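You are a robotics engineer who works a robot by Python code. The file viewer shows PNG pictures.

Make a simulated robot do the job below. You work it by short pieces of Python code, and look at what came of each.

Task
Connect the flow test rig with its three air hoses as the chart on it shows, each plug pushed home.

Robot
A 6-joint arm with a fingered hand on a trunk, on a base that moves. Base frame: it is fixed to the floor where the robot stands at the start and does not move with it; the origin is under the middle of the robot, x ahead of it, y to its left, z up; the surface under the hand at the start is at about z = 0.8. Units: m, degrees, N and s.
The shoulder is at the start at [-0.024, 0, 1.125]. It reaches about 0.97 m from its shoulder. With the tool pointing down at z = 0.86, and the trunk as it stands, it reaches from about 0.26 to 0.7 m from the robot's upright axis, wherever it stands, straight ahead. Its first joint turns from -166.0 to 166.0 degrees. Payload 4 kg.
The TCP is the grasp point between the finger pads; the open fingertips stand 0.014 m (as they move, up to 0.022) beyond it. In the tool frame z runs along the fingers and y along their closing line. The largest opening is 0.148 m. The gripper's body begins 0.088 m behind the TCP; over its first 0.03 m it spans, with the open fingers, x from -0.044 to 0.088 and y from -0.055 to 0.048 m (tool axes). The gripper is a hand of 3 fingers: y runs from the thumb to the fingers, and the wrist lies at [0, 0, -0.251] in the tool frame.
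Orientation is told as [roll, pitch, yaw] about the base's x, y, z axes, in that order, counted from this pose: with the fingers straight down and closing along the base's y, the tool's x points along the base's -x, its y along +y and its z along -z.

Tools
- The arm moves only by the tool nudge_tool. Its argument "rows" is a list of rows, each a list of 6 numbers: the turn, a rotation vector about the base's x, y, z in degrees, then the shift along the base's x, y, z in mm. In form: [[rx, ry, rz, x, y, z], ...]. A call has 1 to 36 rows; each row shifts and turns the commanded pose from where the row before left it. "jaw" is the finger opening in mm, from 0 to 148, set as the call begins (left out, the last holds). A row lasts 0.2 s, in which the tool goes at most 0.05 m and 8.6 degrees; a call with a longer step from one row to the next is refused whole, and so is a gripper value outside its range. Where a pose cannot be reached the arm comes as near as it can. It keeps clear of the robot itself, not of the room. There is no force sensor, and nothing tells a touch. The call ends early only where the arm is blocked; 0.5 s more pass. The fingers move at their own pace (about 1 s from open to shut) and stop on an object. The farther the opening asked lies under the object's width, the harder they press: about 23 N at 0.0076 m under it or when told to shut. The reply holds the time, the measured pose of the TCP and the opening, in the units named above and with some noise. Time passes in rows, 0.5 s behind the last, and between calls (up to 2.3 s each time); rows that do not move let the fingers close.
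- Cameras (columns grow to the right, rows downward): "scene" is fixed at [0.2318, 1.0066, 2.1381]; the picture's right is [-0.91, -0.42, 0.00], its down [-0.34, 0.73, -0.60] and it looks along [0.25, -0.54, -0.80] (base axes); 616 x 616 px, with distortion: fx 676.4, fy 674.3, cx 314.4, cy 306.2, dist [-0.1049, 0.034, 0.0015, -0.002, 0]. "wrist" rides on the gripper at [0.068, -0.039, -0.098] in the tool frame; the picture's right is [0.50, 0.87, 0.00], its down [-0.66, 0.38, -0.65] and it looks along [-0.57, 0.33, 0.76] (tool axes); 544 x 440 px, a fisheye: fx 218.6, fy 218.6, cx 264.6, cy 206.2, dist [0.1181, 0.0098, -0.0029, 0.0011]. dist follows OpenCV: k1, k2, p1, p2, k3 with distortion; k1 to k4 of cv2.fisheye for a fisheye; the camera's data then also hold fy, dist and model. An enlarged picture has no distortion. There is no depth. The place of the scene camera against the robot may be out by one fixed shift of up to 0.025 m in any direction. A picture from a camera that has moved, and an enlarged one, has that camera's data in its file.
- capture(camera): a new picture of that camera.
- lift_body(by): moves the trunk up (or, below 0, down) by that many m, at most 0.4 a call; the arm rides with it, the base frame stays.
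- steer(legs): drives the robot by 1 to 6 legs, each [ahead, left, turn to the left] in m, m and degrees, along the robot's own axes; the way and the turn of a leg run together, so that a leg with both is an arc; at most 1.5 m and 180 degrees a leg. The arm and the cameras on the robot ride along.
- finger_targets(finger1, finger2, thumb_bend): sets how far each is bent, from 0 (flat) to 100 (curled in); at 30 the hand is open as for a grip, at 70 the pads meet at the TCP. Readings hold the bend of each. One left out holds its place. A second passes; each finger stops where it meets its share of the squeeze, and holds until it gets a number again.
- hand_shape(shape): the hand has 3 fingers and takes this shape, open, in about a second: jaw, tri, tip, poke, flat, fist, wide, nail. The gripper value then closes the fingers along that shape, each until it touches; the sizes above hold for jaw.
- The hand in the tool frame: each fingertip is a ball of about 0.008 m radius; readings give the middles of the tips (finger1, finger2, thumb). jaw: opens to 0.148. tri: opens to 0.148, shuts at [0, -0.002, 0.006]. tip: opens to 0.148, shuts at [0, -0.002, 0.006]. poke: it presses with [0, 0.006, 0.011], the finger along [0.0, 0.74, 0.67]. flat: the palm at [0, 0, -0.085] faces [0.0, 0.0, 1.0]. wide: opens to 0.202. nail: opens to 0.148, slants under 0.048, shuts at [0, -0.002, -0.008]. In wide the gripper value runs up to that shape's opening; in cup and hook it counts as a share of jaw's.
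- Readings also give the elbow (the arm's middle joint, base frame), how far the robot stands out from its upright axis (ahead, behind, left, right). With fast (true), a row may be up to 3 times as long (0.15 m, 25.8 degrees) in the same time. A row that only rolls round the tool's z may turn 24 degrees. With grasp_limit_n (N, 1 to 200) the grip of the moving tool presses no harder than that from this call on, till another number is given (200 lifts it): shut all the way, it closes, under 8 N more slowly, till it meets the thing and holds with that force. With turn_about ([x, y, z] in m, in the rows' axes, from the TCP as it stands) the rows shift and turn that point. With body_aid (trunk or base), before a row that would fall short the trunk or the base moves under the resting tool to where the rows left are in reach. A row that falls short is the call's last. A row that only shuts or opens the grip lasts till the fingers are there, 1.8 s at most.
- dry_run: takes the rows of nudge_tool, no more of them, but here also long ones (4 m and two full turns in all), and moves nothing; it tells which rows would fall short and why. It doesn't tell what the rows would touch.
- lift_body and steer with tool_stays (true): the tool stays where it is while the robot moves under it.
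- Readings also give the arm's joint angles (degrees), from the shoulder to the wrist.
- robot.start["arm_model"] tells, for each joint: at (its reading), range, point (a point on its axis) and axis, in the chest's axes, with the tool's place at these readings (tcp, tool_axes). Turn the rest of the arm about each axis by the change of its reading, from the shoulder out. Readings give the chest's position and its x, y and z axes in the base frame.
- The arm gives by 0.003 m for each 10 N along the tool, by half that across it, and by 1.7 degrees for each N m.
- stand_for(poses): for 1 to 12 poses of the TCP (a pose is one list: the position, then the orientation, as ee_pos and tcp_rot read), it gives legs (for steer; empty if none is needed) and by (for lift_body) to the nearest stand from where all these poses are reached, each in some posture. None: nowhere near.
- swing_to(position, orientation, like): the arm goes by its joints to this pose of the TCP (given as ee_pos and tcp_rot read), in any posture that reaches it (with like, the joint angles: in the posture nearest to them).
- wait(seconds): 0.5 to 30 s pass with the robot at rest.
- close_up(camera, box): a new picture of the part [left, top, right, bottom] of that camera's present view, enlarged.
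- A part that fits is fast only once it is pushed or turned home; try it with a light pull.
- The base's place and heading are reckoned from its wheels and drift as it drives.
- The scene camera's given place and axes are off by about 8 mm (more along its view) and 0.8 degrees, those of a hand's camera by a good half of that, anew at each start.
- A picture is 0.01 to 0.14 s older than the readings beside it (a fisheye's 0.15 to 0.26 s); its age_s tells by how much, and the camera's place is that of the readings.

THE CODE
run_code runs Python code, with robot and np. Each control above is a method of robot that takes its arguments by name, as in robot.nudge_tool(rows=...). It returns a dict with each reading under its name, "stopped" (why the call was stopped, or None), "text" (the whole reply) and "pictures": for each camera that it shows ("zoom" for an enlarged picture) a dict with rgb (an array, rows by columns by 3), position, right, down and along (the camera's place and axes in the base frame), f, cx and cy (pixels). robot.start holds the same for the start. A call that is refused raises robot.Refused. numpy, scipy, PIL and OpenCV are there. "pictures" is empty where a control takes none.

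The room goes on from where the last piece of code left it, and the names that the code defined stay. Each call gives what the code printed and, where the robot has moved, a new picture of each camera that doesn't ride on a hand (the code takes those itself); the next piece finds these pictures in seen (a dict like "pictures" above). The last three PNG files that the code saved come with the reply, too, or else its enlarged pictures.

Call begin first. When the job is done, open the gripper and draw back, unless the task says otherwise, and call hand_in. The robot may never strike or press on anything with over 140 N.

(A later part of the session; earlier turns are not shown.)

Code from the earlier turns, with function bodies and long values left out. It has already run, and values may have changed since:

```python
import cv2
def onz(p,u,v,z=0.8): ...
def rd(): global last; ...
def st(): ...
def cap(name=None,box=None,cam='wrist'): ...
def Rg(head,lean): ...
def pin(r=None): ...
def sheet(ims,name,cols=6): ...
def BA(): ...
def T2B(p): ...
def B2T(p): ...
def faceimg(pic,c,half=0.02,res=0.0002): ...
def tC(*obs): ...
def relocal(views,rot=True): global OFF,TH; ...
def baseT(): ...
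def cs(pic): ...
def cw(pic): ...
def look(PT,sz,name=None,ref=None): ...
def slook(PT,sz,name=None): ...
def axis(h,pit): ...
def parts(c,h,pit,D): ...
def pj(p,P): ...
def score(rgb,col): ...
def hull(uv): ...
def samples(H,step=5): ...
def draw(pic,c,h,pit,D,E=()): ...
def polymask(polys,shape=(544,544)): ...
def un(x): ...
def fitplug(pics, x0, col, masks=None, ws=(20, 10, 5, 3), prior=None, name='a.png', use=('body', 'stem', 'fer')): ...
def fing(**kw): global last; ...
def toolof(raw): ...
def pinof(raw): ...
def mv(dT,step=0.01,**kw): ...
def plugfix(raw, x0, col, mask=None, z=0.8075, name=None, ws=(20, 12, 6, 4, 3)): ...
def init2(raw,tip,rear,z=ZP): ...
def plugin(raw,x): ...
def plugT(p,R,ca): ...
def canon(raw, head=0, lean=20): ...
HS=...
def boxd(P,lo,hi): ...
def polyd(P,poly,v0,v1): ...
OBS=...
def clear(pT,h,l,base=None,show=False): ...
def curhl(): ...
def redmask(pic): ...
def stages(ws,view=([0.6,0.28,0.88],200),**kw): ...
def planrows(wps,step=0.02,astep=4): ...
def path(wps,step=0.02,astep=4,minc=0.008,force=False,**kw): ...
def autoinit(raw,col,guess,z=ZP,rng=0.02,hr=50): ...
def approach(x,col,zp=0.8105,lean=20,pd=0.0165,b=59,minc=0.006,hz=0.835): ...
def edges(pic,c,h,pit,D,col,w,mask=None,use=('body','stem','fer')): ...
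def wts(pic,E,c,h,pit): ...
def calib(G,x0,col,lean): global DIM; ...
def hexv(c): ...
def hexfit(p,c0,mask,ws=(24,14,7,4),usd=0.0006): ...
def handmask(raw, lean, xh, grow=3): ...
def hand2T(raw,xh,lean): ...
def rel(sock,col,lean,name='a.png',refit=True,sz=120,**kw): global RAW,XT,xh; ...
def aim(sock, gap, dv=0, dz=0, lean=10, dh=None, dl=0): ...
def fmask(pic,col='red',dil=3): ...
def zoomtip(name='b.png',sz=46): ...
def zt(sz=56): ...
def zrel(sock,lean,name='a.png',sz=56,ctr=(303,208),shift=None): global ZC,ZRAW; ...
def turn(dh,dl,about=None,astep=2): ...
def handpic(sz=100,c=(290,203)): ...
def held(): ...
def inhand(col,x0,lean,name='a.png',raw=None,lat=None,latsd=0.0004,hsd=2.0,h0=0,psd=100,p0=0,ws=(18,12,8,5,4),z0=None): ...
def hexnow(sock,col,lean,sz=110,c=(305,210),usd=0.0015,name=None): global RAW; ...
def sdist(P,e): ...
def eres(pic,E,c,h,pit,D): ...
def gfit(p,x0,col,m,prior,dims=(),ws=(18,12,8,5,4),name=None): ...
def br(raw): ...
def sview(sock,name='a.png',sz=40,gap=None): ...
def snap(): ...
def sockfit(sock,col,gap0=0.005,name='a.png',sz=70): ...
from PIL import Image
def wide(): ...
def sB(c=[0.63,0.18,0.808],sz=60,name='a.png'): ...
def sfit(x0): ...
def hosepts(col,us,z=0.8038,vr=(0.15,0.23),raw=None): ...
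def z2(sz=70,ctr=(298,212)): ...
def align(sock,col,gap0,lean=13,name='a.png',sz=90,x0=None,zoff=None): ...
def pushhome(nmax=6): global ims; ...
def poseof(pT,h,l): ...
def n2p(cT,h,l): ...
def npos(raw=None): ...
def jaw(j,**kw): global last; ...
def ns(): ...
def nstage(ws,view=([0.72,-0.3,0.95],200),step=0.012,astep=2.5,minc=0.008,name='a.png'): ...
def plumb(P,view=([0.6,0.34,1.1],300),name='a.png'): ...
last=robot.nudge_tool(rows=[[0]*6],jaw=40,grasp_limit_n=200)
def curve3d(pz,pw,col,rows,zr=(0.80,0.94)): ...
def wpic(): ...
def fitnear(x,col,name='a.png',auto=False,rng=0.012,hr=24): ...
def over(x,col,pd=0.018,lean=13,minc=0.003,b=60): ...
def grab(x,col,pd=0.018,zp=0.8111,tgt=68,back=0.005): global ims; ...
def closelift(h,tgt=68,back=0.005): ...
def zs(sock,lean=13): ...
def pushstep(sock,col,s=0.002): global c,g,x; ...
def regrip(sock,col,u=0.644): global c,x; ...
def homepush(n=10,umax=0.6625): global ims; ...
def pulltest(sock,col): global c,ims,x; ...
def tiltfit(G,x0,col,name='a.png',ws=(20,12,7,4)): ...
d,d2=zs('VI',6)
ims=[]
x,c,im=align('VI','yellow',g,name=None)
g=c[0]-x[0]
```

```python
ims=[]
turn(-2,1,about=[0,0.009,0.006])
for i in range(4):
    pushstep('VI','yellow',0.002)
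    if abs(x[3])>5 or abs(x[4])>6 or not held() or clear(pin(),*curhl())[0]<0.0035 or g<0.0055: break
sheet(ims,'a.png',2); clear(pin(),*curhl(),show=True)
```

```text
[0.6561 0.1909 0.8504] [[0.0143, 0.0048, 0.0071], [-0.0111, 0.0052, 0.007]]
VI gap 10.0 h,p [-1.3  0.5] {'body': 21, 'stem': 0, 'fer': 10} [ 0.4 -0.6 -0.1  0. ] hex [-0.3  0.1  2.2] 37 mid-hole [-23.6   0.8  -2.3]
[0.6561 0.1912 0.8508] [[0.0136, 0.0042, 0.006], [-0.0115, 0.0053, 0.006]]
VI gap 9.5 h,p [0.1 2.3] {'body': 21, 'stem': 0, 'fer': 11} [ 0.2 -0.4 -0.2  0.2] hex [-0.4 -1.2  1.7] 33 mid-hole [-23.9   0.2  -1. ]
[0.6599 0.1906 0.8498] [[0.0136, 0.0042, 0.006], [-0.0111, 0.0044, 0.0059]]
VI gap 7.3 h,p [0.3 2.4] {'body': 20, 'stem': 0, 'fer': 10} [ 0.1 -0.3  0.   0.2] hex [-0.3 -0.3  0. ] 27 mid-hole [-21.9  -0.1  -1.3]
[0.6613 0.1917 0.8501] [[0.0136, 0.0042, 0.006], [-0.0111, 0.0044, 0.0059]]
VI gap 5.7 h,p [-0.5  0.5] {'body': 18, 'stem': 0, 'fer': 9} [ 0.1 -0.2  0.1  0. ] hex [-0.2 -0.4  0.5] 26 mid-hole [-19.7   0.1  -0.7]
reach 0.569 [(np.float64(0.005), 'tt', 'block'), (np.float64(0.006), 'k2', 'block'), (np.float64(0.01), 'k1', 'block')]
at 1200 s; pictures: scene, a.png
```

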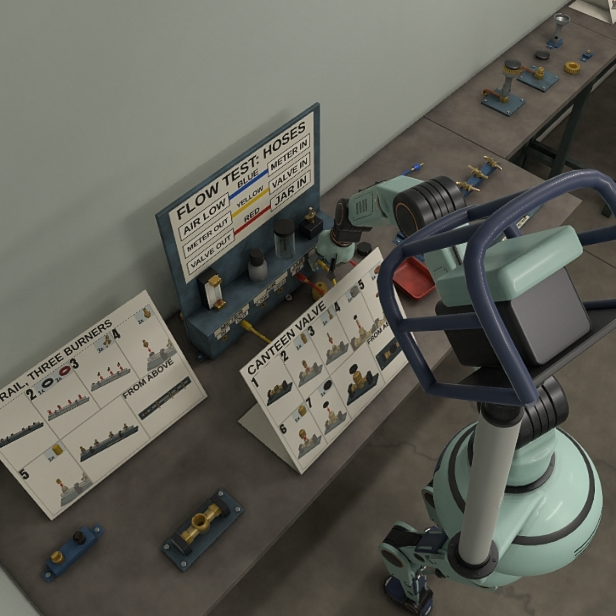

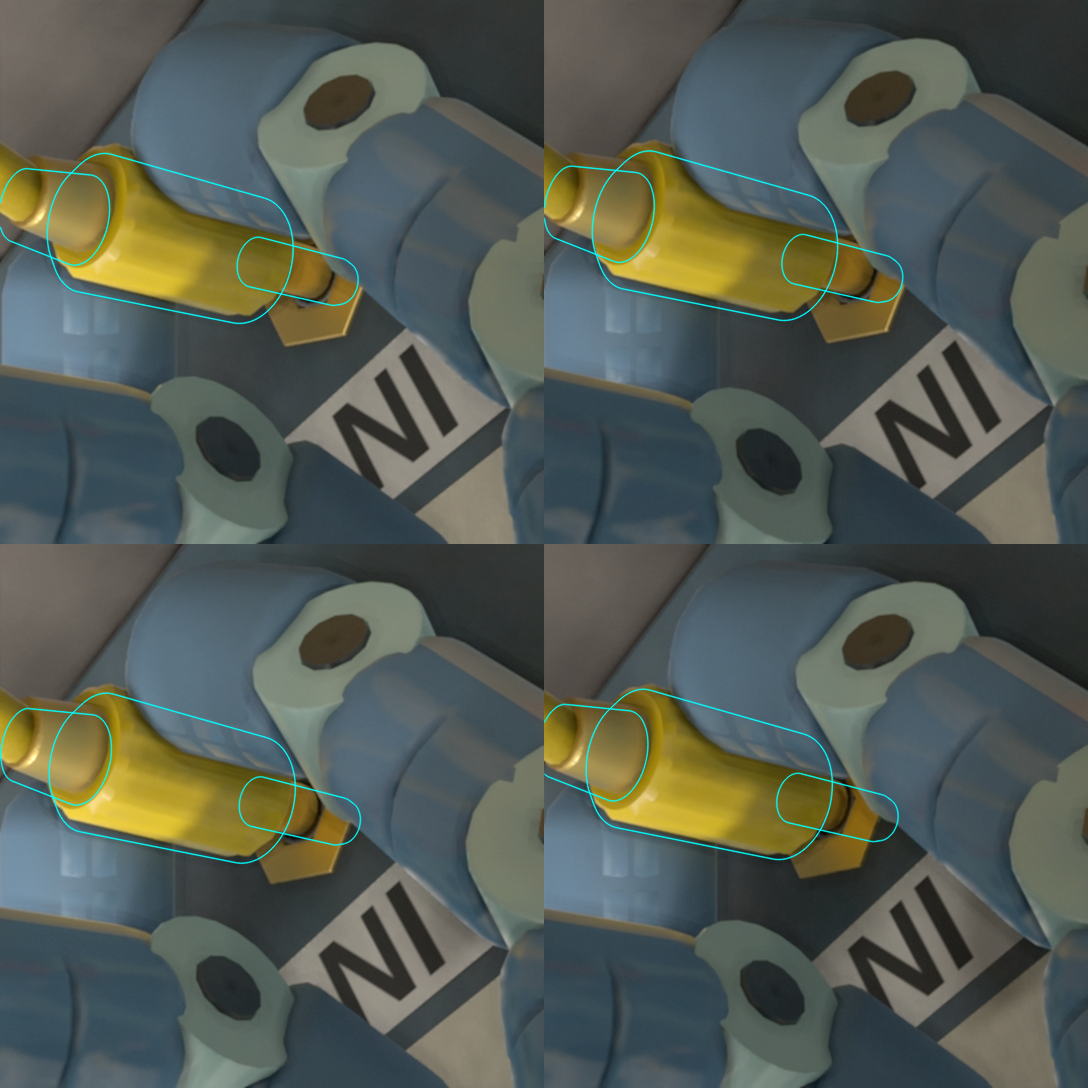

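```python
ims=[]; pushstep('VI','yellow',0.0015)
regrip('VI','yellow',u=0.6455)
```

```text
[0.6627 0.1906 0.8516] [[0.0136, 0.003, 0.0068], [-0.0111, 0.0044, 0.0059]]
VI gap 5.2 h,p [ 0.  -0.2] {'body': 19, 'stem': 0, 'fer': 10} [-0.  -0.1  0.1 -0. ] hex [-0.3 -0.9  0.7] 28 mid-hole [-19.4  -0.1  -0.9]
fing [64.0, 64.0, 100.0] [[0.0172, 0.0087, 0.0058], [-0.0174, 0.0109, 0.0061]] None
fing [61.0, 61.0, 100.0] [[0.0214, 0.0115, 0.0058], [-0.0226, 0.0124, 0.0059]] None
path rows 4 min clear (np.float64(0.008), 'tt', 'block') [ 0.6571  0.1895  0.8508  1.6921 18.9   ] max reach 0.572
at [0.6454 0.1922 0.851 ] [-0.4 15. ] [19.8, 43.8, 0.0, 87.9, 15.4, 27.6, -31.1] [[0.0214, 0.0115, 0.0058], [-0.0226, 0.0124, 0.0059]]
VI gap mm 4.8 h,p [-2.   0.6] {'body': 57, 'stem': 2, 'fer': 14} [-0.2 -0.6 -0.7  0.2] hex [-0.2  0.8  2.2] 41
[0.6444 0.1914 0.8508] [0.646  0.1918 0.8504]
at 1209 s; pictures: scene, a.png
```

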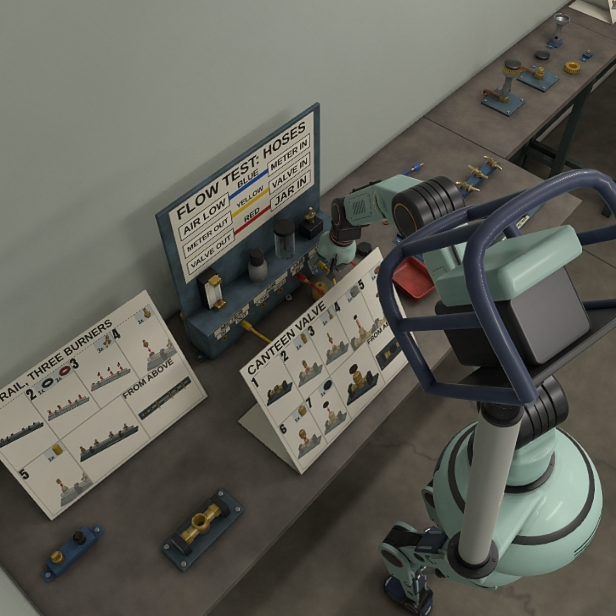

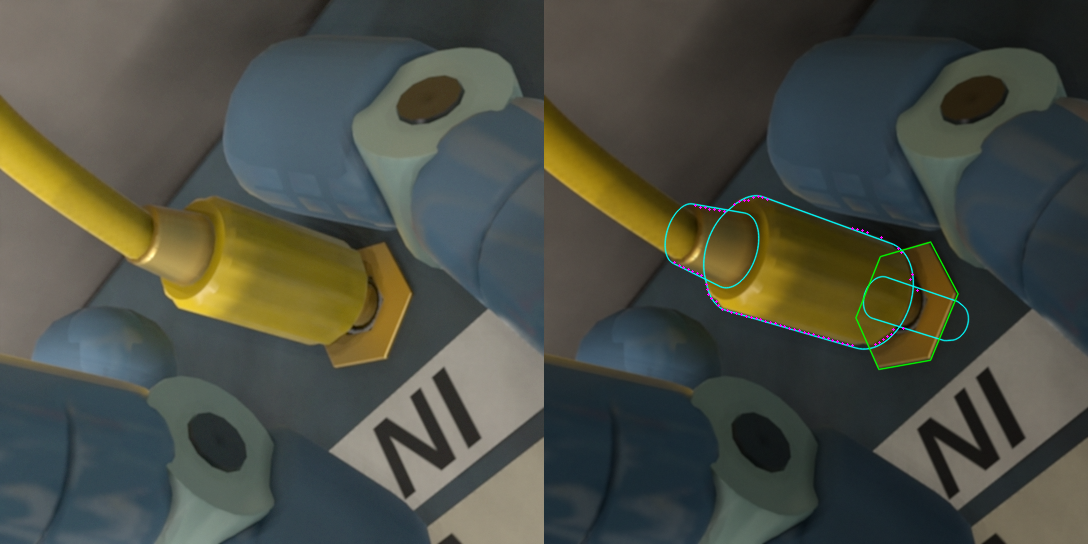

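```python
fing(finger1=64,finger2=64)
fing(finger1=70,finger2=70); rd()
homepush(11)
```

```text
fing [64.0, 64.0, 100.0] [[0.0161, 0.0086, 0.0059], [-0.017, 0.0103, 0.0053]] None
fing [68.0, 68.0, 100.0] [[0.0103, 0.0037, 0.0066], [-0.009, 0.0038, 0.0074]] None
[0.6476 0.193  0.8497] [ 0.2 14.7] [[0.0108, 0.0039, 0.0072], [-0.009, 0.0038, 0.0074]]
[0.6489 0.1918 0.8506] [ 0.3 14.7] [[0.0098, 0.0025, 0.0069], [-0.0095, 0.0022, 0.0074]]
[0.6501 0.1922 0.8486] [ 0.3 14.7] [[0.0096, 0.0015, 0.0066], [-0.0098, 0.0005, 0.0076]]
[0.6505 0.1921 0.849 ] [ 0.3 14.6] [[0.0094, -0.0001, 0.0061], [-0.01, 0.0013, 0.0058]]
[0.6536 0.1924 0.8494] [ 0.3 14.6] [[0.0087, -0.0015, 0.0062], [-0.0101, -0.001, 0.0061]]
[0.654  0.1935 0.8503] [ 0.3 14.5] [[0.0087, -0.0015, 0.0062], [-0.0101, -0.001, 0.0061]]
[0.6525 0.1922 0.8496] [ 0.3 14.3] [[0.0102, 0.0024, 0.0049], [-0.0085, 0.0006, 0.0049]]
[0.6568 0.1916 0.8495] [ 0.3 14.3] [[0.0093, 0.0025, 0.0065], [-0.0097, 0.0027, 0.006]]
[0.6573 0.1918 0.8492] [ 0.3 14.2] [[0.0093, 0.0025, 0.0065], [-0.0099, 0.0015, 0.0058]]
[0.6566 0.1933 0.8488] [ 0.3 14.2] [[0.0099, 0.002, 0.0059], [-0.0099, 0.0015, 0.0058]]
[0.6603 0.1918 0.8508] [ 0.3 14.2] [[0.0099, -0.0023, 0.0067], [-0.0101, -0.0019, 0.0067]]
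close
at 1224 s; pictures: scene, a.png
```

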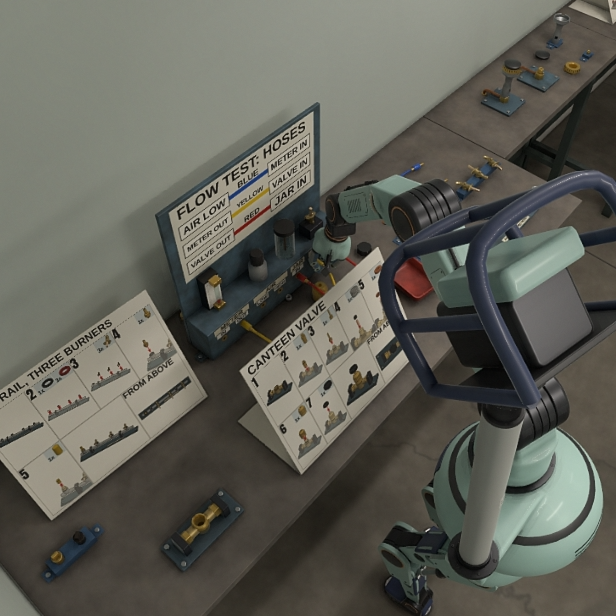

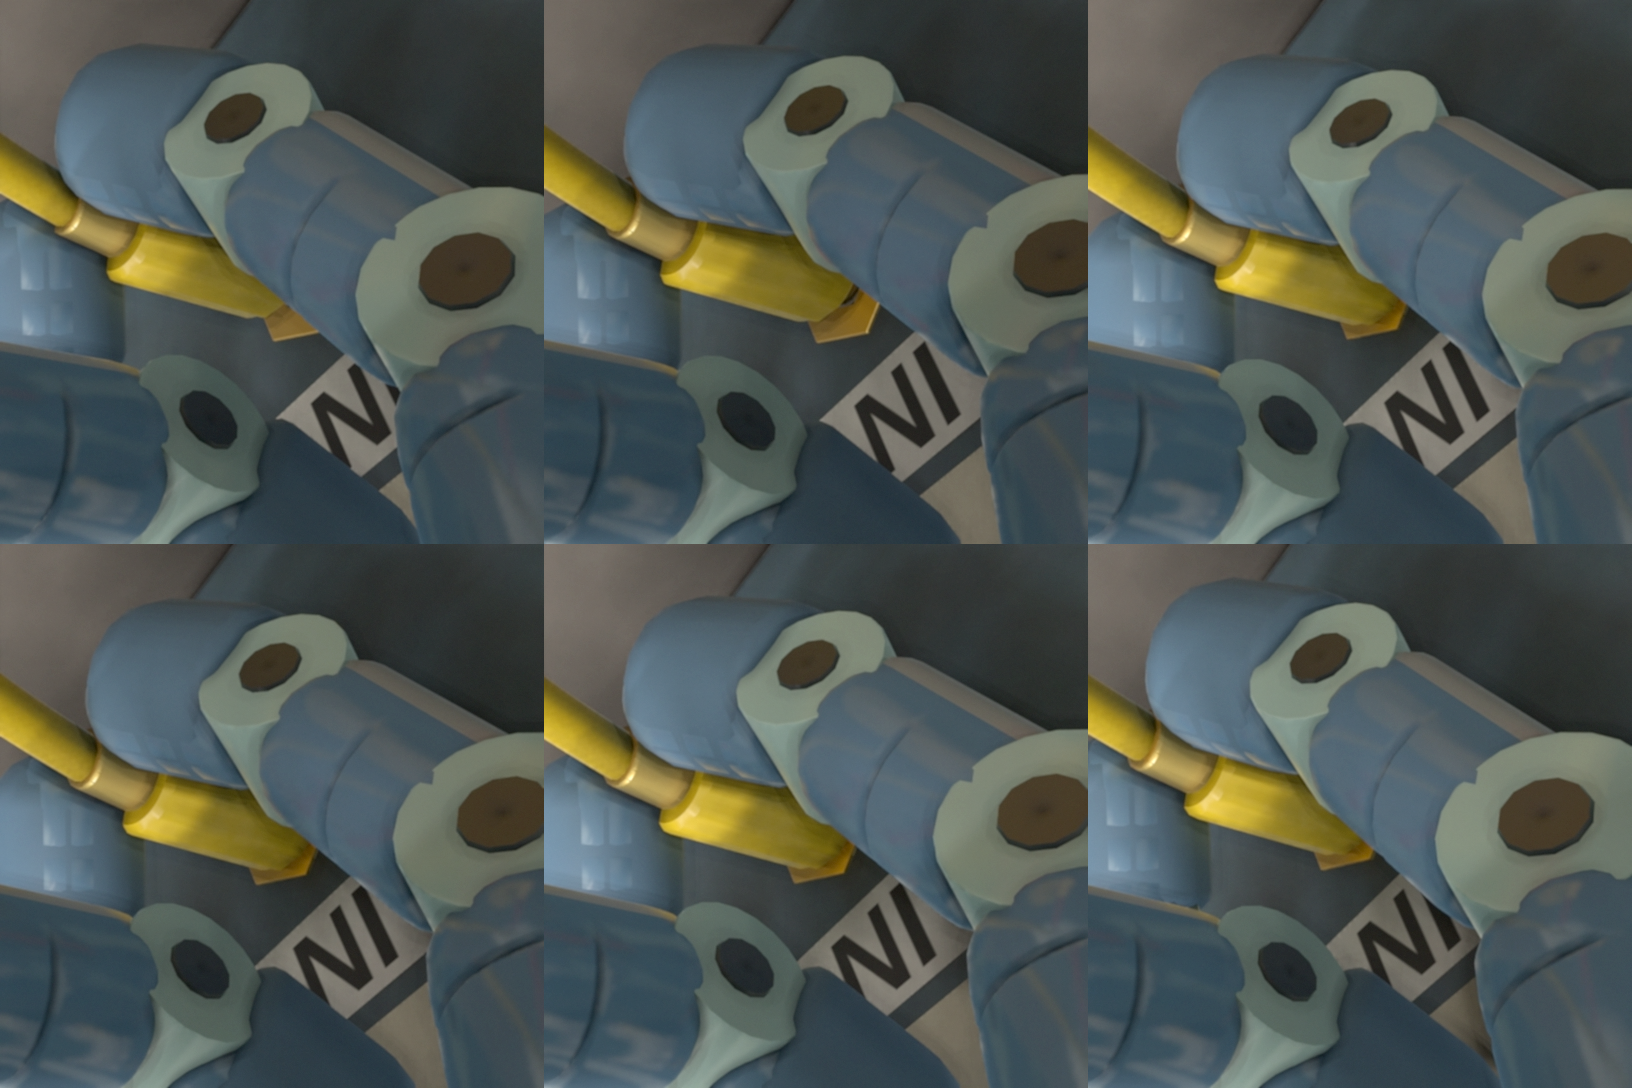

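```python
pulltest('VI','yellow')
```

```text
[0.6519 0.1919 0.8487] [ 0.2 14.6] [[0.0103, 0.0041, 0.0061], [-0.0099, 0.0036, 0.0057]]
[0.647  0.1912 0.8495] [ 0.2 14.7] [[0.0089, 0.0067, 0.0089], [-0.0091, 0.0068, 0.0086]]
fing [60.0, 61.0, 100.0] [[0.0209, 0.0127, 0.0071], [-0.0208, 0.0128, 0.0067]] None
VI gap mm -2.9 h,p [0.4 2.7] {'body': 52, 'stem': 0, 'fer': 14} [0.1 0.1 0.1 0.9] hex [0.1 1.7 1.1] 38
at 1230 s; pictures: scene, b.png, a.png
```

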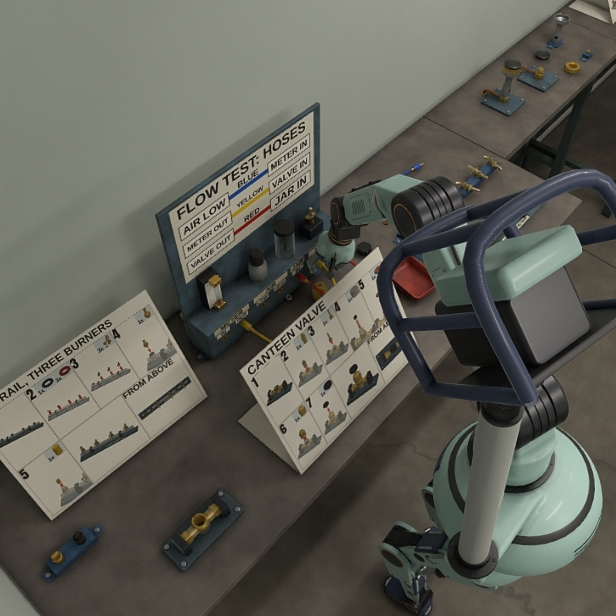

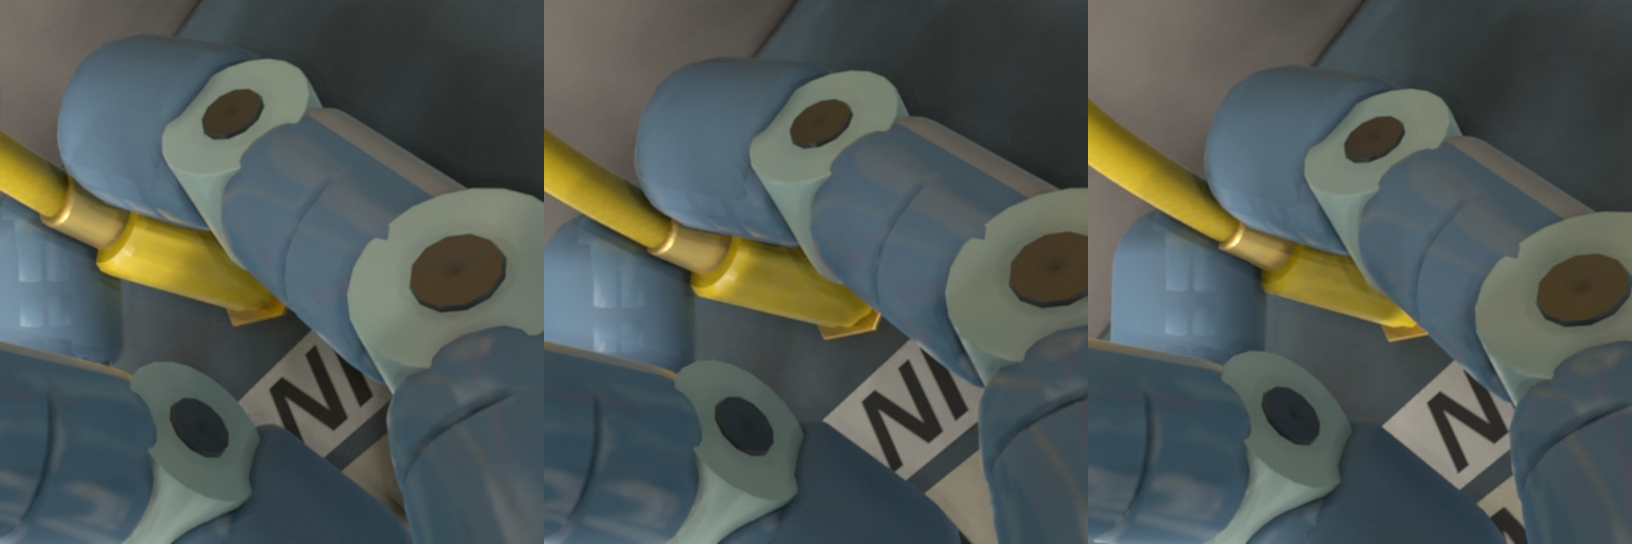

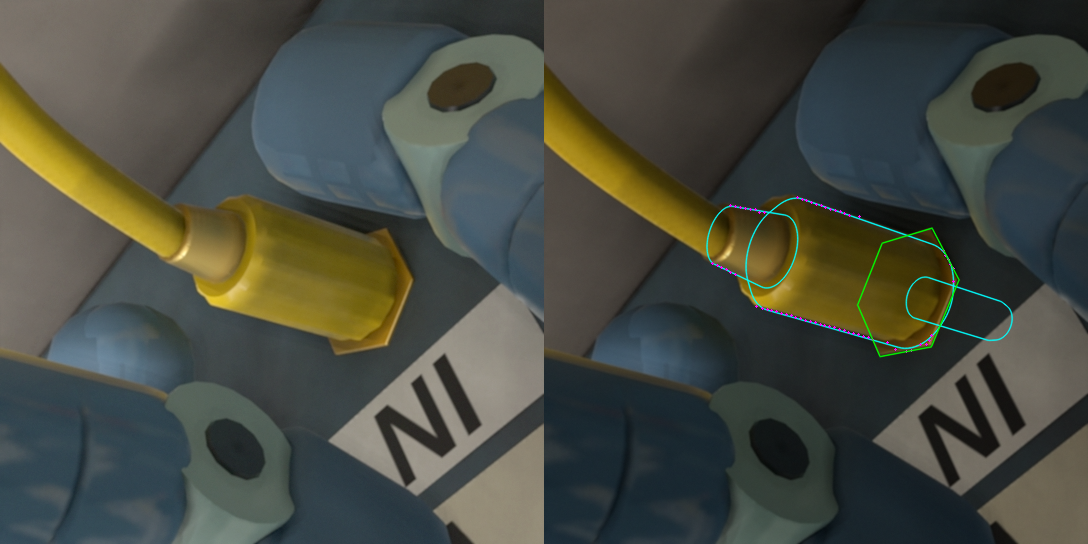

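```python
ok=path([[0.643,0.1914,0.878,0,13],[0.615,0.22,0.925,0,6],[0.595,0.36,0.95,-10,2]],step=0.012,minc=0.004)
fing(finger1=50,finger2=50)
w=cap(); Image.fromarray(br(w)).resize((1088,880)).save('w.png')
wA=w
```

```text
path rows 21 min clear (np.float64(0.016), 'tt', 'block') [ 0.6456  0.1913  0.8589  0.1041 14.0667] max reach 0.576
at [0.5968 0.3593 0.9492] [-9.9  2.2] [2.5, 30.0, 0.0, 92.3, 0.0, 48.0, 8.4] [[0.0233, 0.0131, 0.0055], [-0.0228, 0.0124, 0.0055]]
fing [50.0, 50.0, 100.0] [[0.0382, 0.0217, 0.0061], [-0.0386, 0.0221, 0.0062]] None
at 1236 s; pictures: scene, w.png
```

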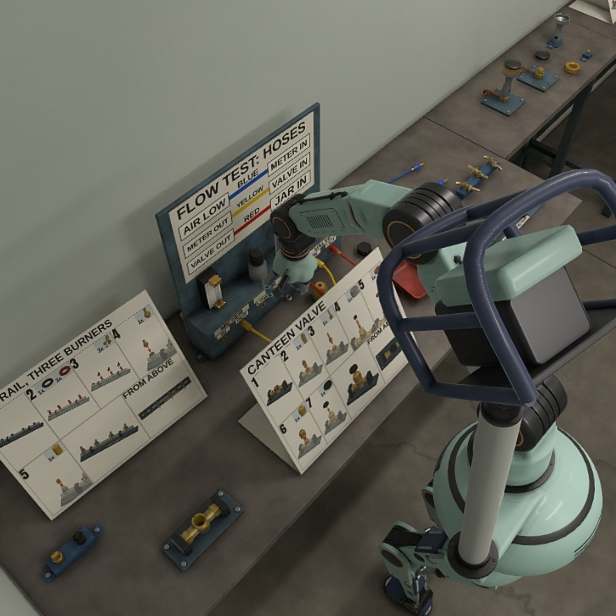

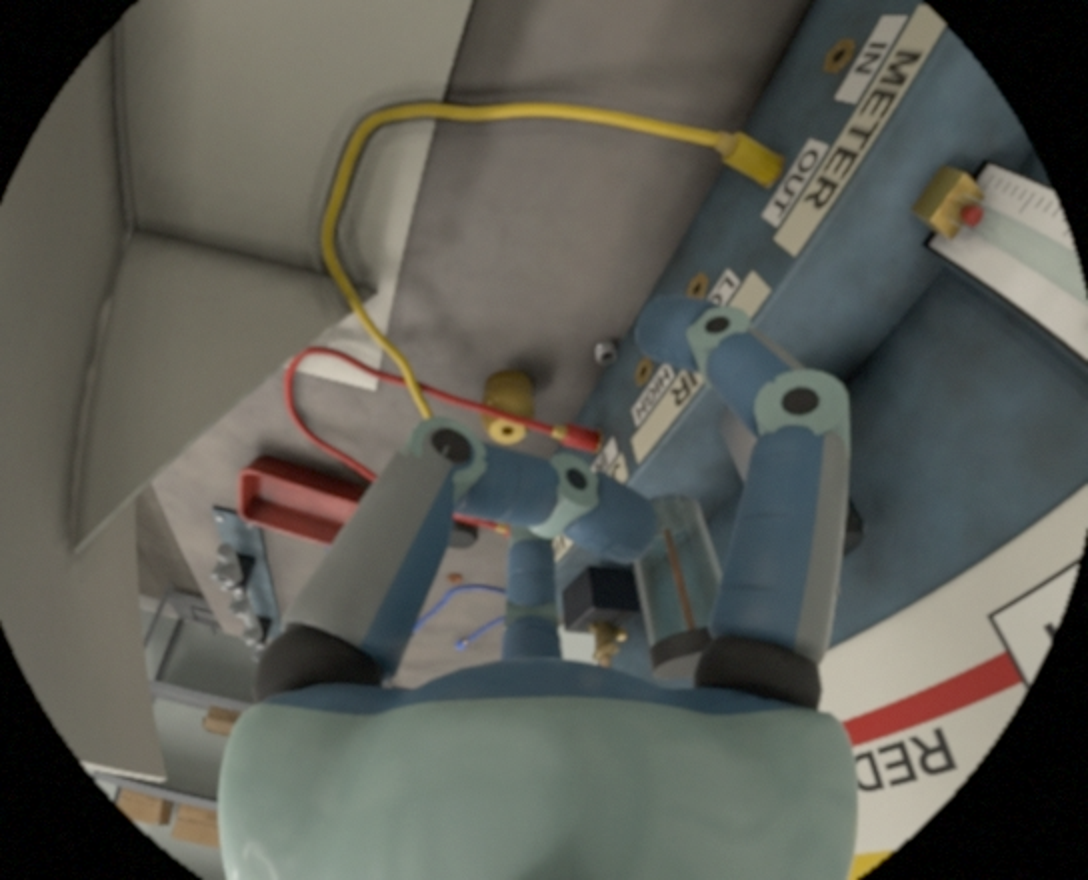

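```python
ok=path([[0.60,0.37,0.985,0,0]],step=0.02,minc=0.004)
r=robot.steer(legs=[[0.0,-0.48,0]]); rd(); print(r['stopped'],baseT(),pin())
ok=path([[0.66,-0.13,0.95,-40,3],[0.69,-0.15,0.92,-80,0]],step=0.02,astep=6)
last=robot.hand_shape(shape='nail'); jaw(30)
w=cap(); Image.fromarray(br(w)).resize((1088,880)).save('w.png')
```

```text
path rows 3 min clear (np.float64(0.046), 'cam', 'easel') [ 0.5978  0.3629  0.9611 -6.6292  1.4667] max reach 0.571
at [0.6016 0.3703 0.9857] [-0.4  0.1] [1.8, 29.0, 0.0, 87.2, 0.4, 56.1, -0.8] [[0.0382, 0.0217, 0.0061], [-0.0386, 0.0221, 0.0062]]
None (array([ 0.0644, -0.1083]), np.float64(1.5561425970101048)) [ 0.6103 -0.1142  0.9863]
path rows 14 min clear (np.float64(0.065), 'cam', 'wall') [  0.69  -0.15   0.92 -80.     0.  ] max reach 0.651
at [ 0.6908 -0.1509  0.9194] [-79.7   0. ] [4.3, 47.4, 0.0, 63.8, 0.7, 61.2, 76.5] [[0.0382, 0.0217, 0.0061], [-0.0386, 0.0221, 0.0062]]
jaw 30 0.0306 [67.0, 67.0, 56.0] [[0.0202, 0.0115, -0.0076], [-0.0204, 0.0115, -0.0095], [0.0002, -0.0231, -0.0076]] None
at 1250 s; pictures: scene, w.png
```

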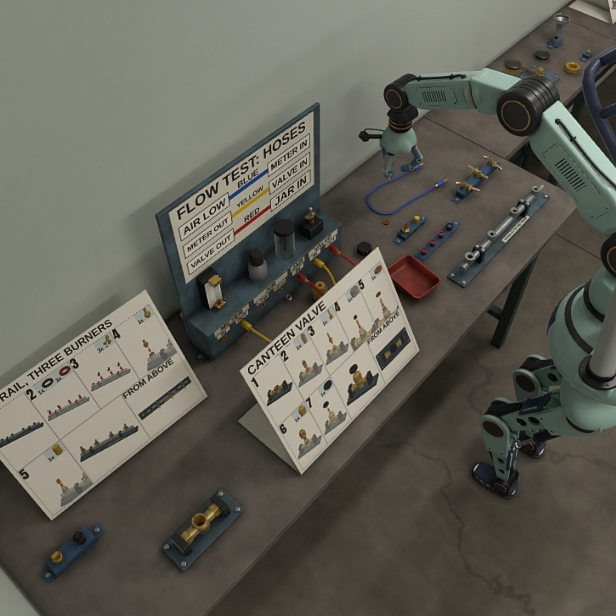

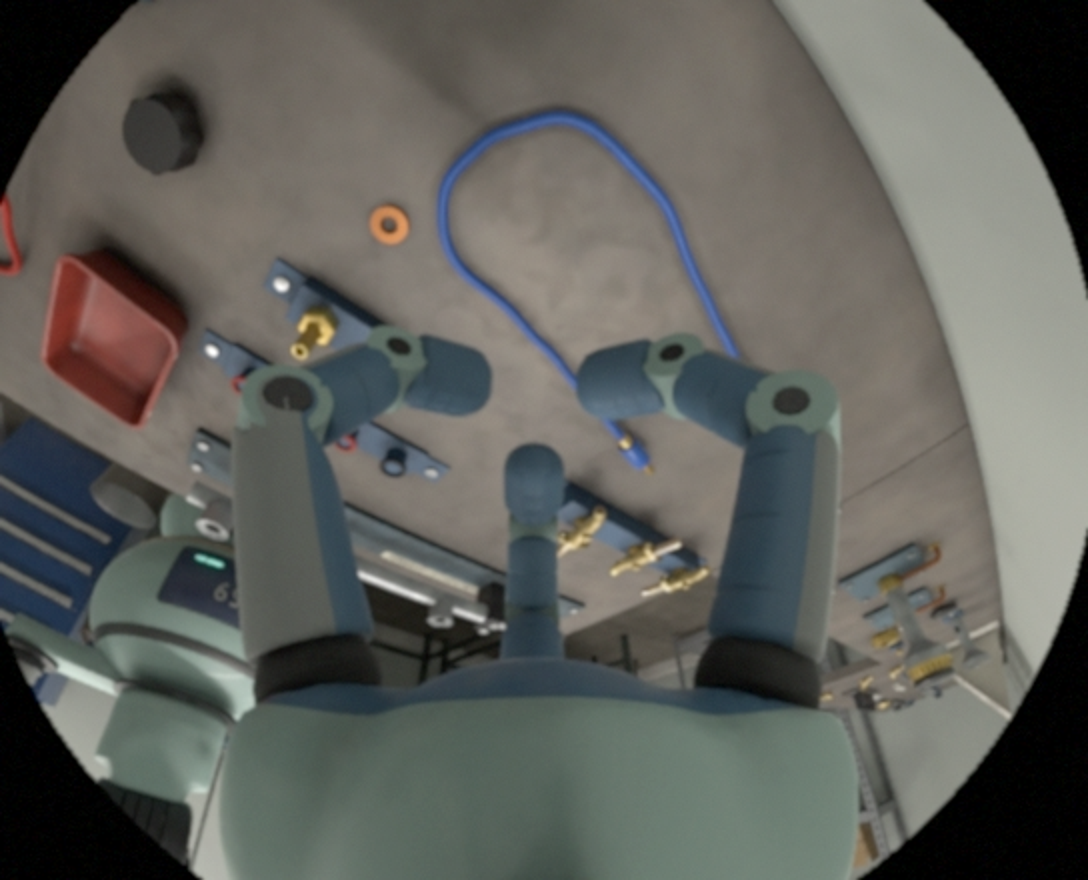

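```python
p=cw(w); pts=[(622,436),(575,382),(525,328),(480,286),(452,256),(442,210),(455,170),(490,138),(555,118),(600,134),(640,175),(675,220),(700,285),(735,352)]
P=np.array([B2T(onz(p,a/2-0.25,b/2-0.25,0.8035)) for a,b in pts])
Z=slook([0.70,-0.2,0.80],110); pz=cs(Z); Image.fromarray(br(Z)).save('a.png')
s=np.r_[0,np.cumsum(np.linalg.norm(np.diff(P,axis=0),axis=1))]
for q,t in zip(P,s): print(q[:2].round(4),round(t,3))
print('washer',B2T(onz(p,389/2,225/2,0.803)),'cap',B2T(onz(p,160/2,133/2,0.818)))
```

```text
[ 0.6312 -0.2794] 0.0
[ 0.6435 -0.2189] 0.062
[ 0.6527 -0.1684] 0.113
[ 0.6569 -0.1317] 0.15
[ 0.6613 -0.1092] 0.173
[ 0.6786 -0.0905] 0.198
[ 0.6991 -0.0838] 0.22
[ 0.7218 -0.0876] 0.243
[ 0.7485 -0.1047] 0.275
[ 0.7574 -0.1252] 0.297
[ 0.7572 -0.1534] 0.325
[ 0.7546 -0.1839] 0.356
[ 0.7411 -0.2239] 0.398
[ 0.7298 -0.2792] 0.454
washer [ 0.6542 -0.0731  0.8029] cap [0.6321 0.051  0.8179]
at 1250 s; pictures: a.png
```

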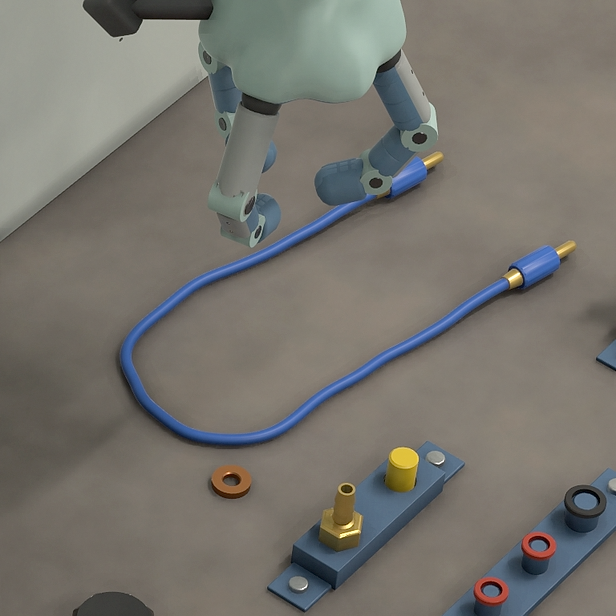

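```python
import inspect
names=['T2B','B2T','rd','pose','pin','curhl','baseT','st','gop','mv','turn','path','clear','held','fing','cap','look','slook','handpic','br','snap','sheet','wpic','z2','onz','pj','cw','cs','axis','draw','autoinit','plugfix','fmask','tiltfit','fitnear','over','grab','closelift','inhand','aim','zrel','zs','align','pushstep','regrip','homepush','pulltest','sockfit','sockview','relocal','hosepts','curve3d','plumb','n2p','npos','jaw','ns','nstage']
rd(); st(); print(pin(),curhl(),npos(),baseT())
Z=slook([0.68,-0.18,0.8],200); W=cap(); A=cap(cam='scene')
Image.fromarray(br(Z)).save('a.png'); Image.fromarray(cv2.resize(br(W),(1088,880),interpolation=cv2.INTER_CUBIC)).save('b.png'); Image.fromarray(cv2.resize(br(A),(1232,1232),interpolation=cv2.INTER_CUBIC)).save('c.png')
print(HS); print(list(OBS))
```

```text
T [ 0.6892 -0.142   0.9254] rpy [0.0, 0.0, 172.9] w 0.0306 bend [67.0, 67.0, 56.0] q [4.3, 47.4, 0.0, 63.8, 0.7, 61.2, 76.5] base [0.0301, -0.122, -15.8] t 1250.9
[ 0.6908 -0.1509  0.9194] (np.float64(-79.7438574029899), np.float64(0.0)) [ 0.6886 -0.1386  0.9329] (array([ 0.0644, -0.1083]), np.float64(1.5561425970101048))
[((0, 0, -0.11), 0.05, 'palm'), ((0, 0, -0.15), 0.042, 'palm2'), ((0, 0, -0.19), 0.04, 'flange'), ((0, 0, -0.251), 0.055, 'wrist'), ((0.083, -0.048, -0.115), 0.018, 'cam'), ((0.06, -0.035, -0.14), 0.012, 'camarm'), ((0.042, 0.024, -0.041), 0.012, 'k1'), ((-0.042, 0.024, -0.041), 0.012, 'k2'), ((0, -0.025, -0.038), 0.011, 'kt'), ((0, 0.028, -0.039), 0.01, 'tt')]
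['easel', 'block', 'items', 'board', 'easel2', 'wall', 'brass']
at 1251 s; pictures: scene, a.png, b.png, c.png
```

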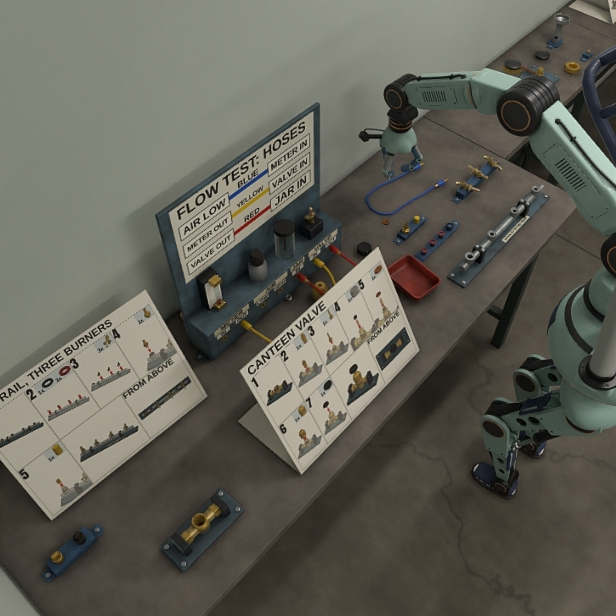

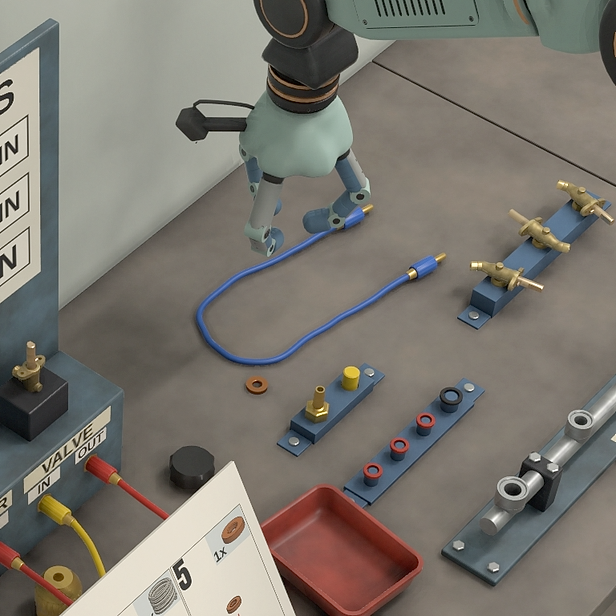

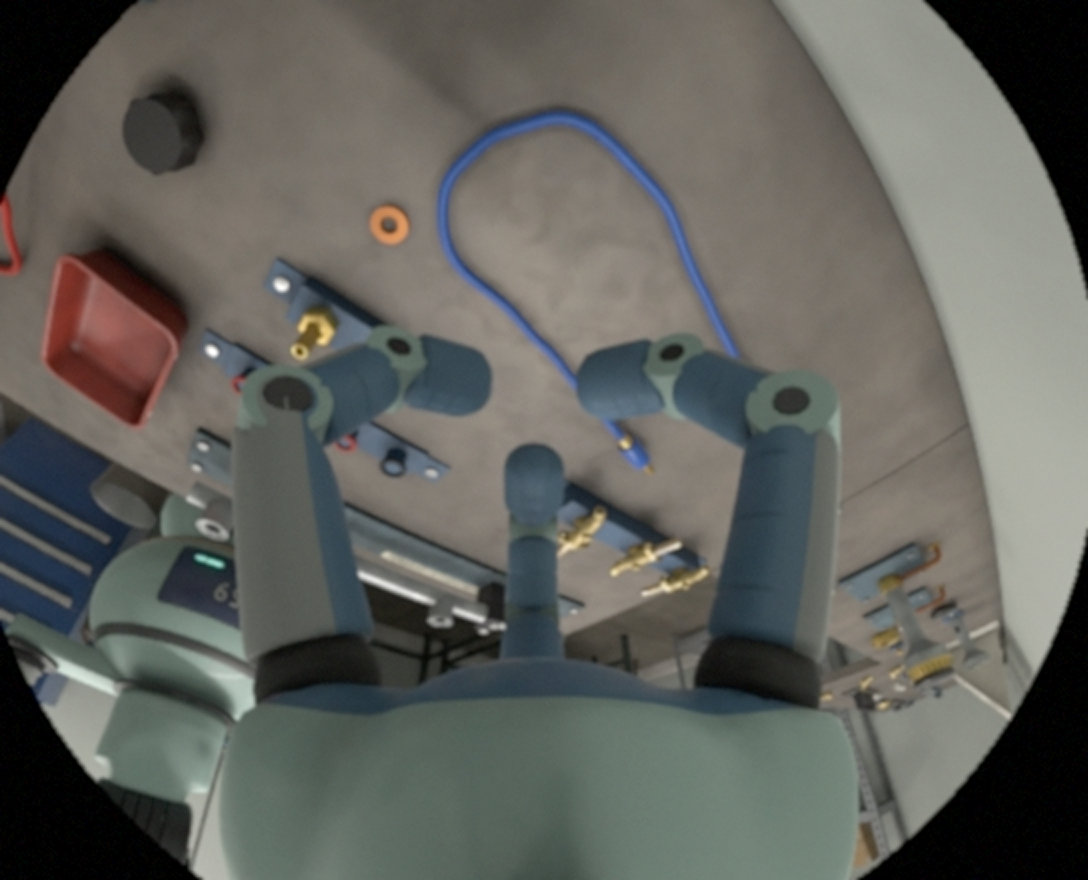

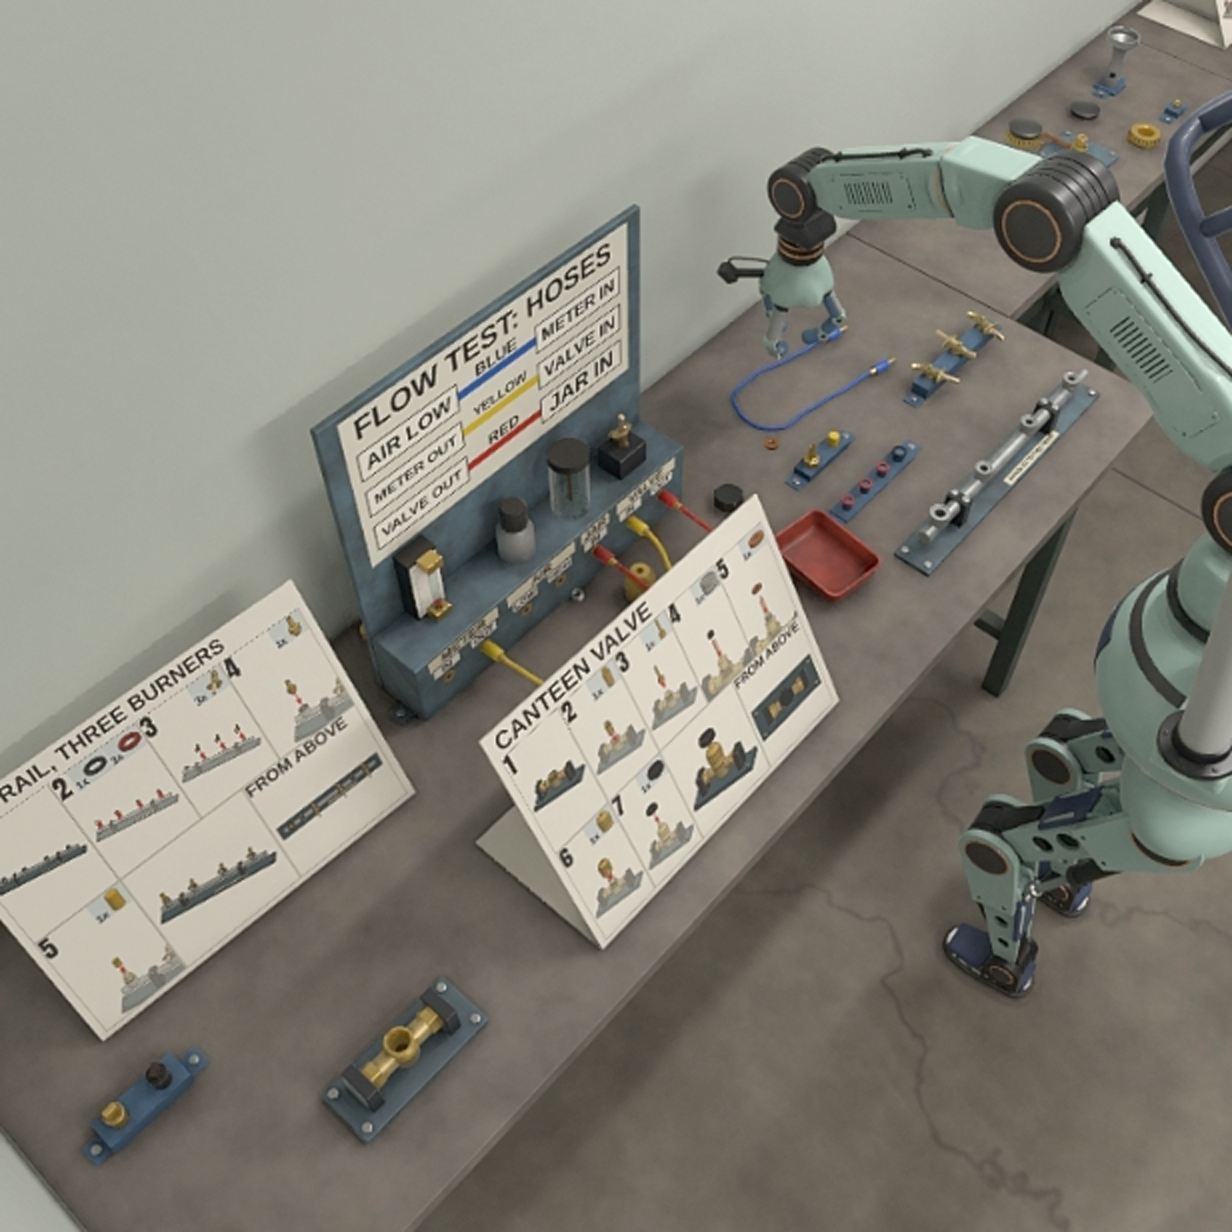

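```python
print(last['fingertips'])
jaw(22)
ok=path([n2p([0.714,-0.087,0.87],-100,0),n2p([0.714,-0.087,0.84],-100,0)],step=0.012,astep=4)
raw=cap(); print(hosepts('blue',[0.69,0.70,0.71,0.72,0.73,0.74],vr=(-0.11,-0.07),raw=raw)); print(npos(raw))
Image.fromarray(np.hstack([br(handpic(150,(275,205))),cv2.resize(br(slook([0.72,-0.1,0.85],120)),(544,544))])).save('a.png')
```

```text
[[0.0202, 0.0115, -0.0076], [-0.0204, 0.0115, -0.0095], [0.0002, -0.0231, -0.0076]]
jaw 22 0.0215 [70.0, 70.0, 57.0] [[0.0156, 0.0103, -0.0084], [-0.0164, 0.0094, -0.0072], [-0.0005, -0.0194, -0.008]] None
path rows 11 min clear (np.float64(0.024), 'cam', 'wall') [   0.7118   -0.0993    0.8565 -100.        0.    ] max reach 0.674
at [ 0.7114 -0.0985  0.8256] [-100.2    0.1] [-0.4, 60.1, 0.0, 54.2, -0.2, 58.2, 102.1] [[0.0156, 0.0103, -0.0084], [-0.0164, 0.0094, -0.0072]]
[[ 0.69   -0.0808  0.0748 37.    ]
 [ 0.7    -0.0863  0.1703  8.    ]
 [ 0.71   -0.087   0.1973 11.    ]
 [ 0.72   -0.0889  0.2049 11.    ]
 [ 0.73   -0.0939  0.2121 11.    ]
 [ 0.74   -0.1005  0.1968 13.    ]]
[ 0.7146 -0.0878  0.8393]
at 1256 s; pictures: scene, a.png
```

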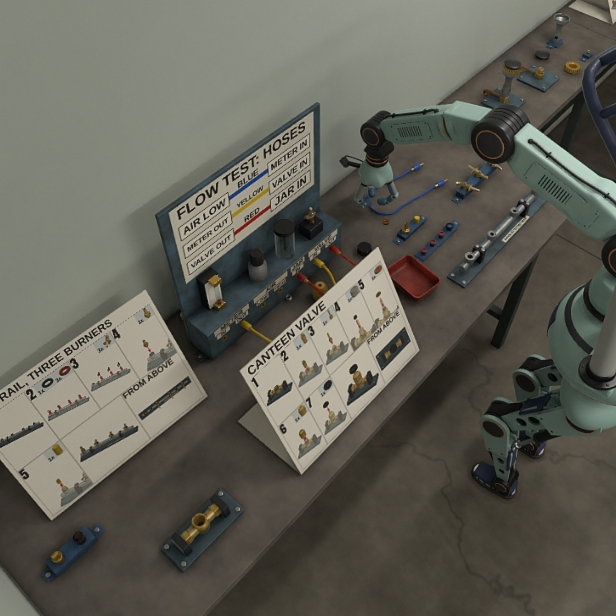

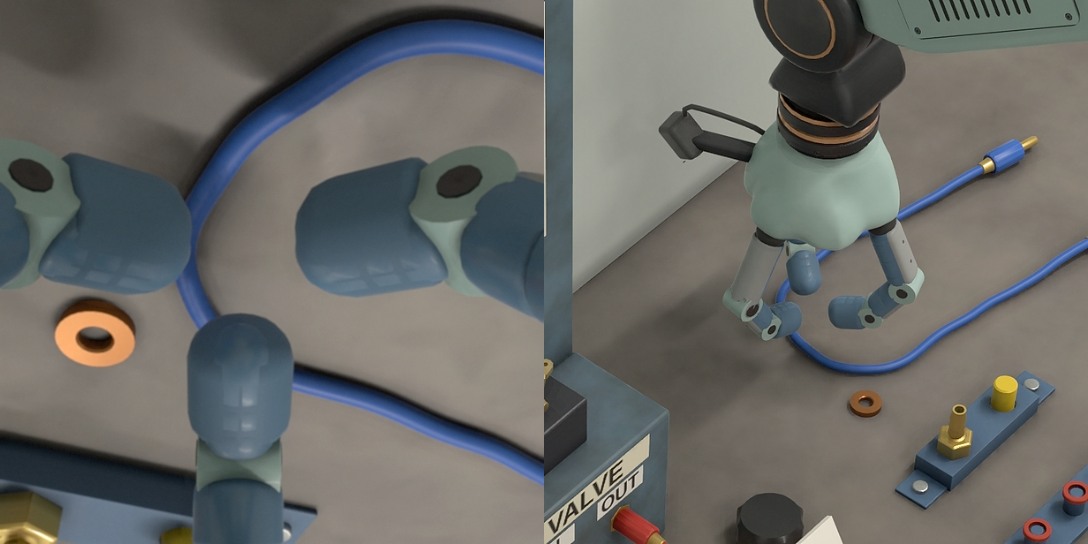

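```python
ims=[]
mv([0,0,0.815-npos()[2]],0.008); ns()
mv([0,0,0.8075-npos()[2]],0.003); ns()
jaw(0,grasp_limit_n=8); ns()
mv([0,-0.002,0.012],0.004); ns()
mv([0,-0.003,0.02],0.008); ns()
ims.append(cv2.resize(br(slook([0.72,-0.1,0.85],100)),(544,544)))
sheet(ims,'a.png',3)
```

```text
[ 0.7137 -0.0865  0.8145] 0.0215 [[0.0156, 0.0103, -0.0084], [-0.0164, 0.0094, -0.0072], [-0.0005, -0.0194, -0.008]]
[ 0.7134 -0.0853  0.8076] 0.0215 [[0.0156, 0.0103, -0.0084], [-0.0164, 0.0094, -0.0072], [-0.0005, -0.0194, -0.008]]
jaw 0 0.001 [74.0, 74.0, 62.0] [[0.0059, 0.005, -0.0086], [-0.0085, 0.0041, -0.0075], [-0.0006, -0.0109, -0.0066]] None
[ 0.7138 -0.0856  0.8095] 0.001 [[0.0059, 0.005, -0.0086], [-0.0085, 0.0041, -0.0075], [-0.0006, -0.0109, -0.0066]]
[ 0.7131 -0.0877  0.8198] 0.0008 [[0.0059, 0.005, -0.0086], [-0.0085, 0.0041, -0.0075], [-0.0006, -0.0109, -0.0066]]
[ 0.713  -0.0902  0.8415] 0.0008 [[0.0059, 0.005, -0.0086], [-0.0085, 0.0041, -0.0075], [-0.0006, -0.0109, -0.0066]]
at 1264 s; pictures: scene, a.png
```

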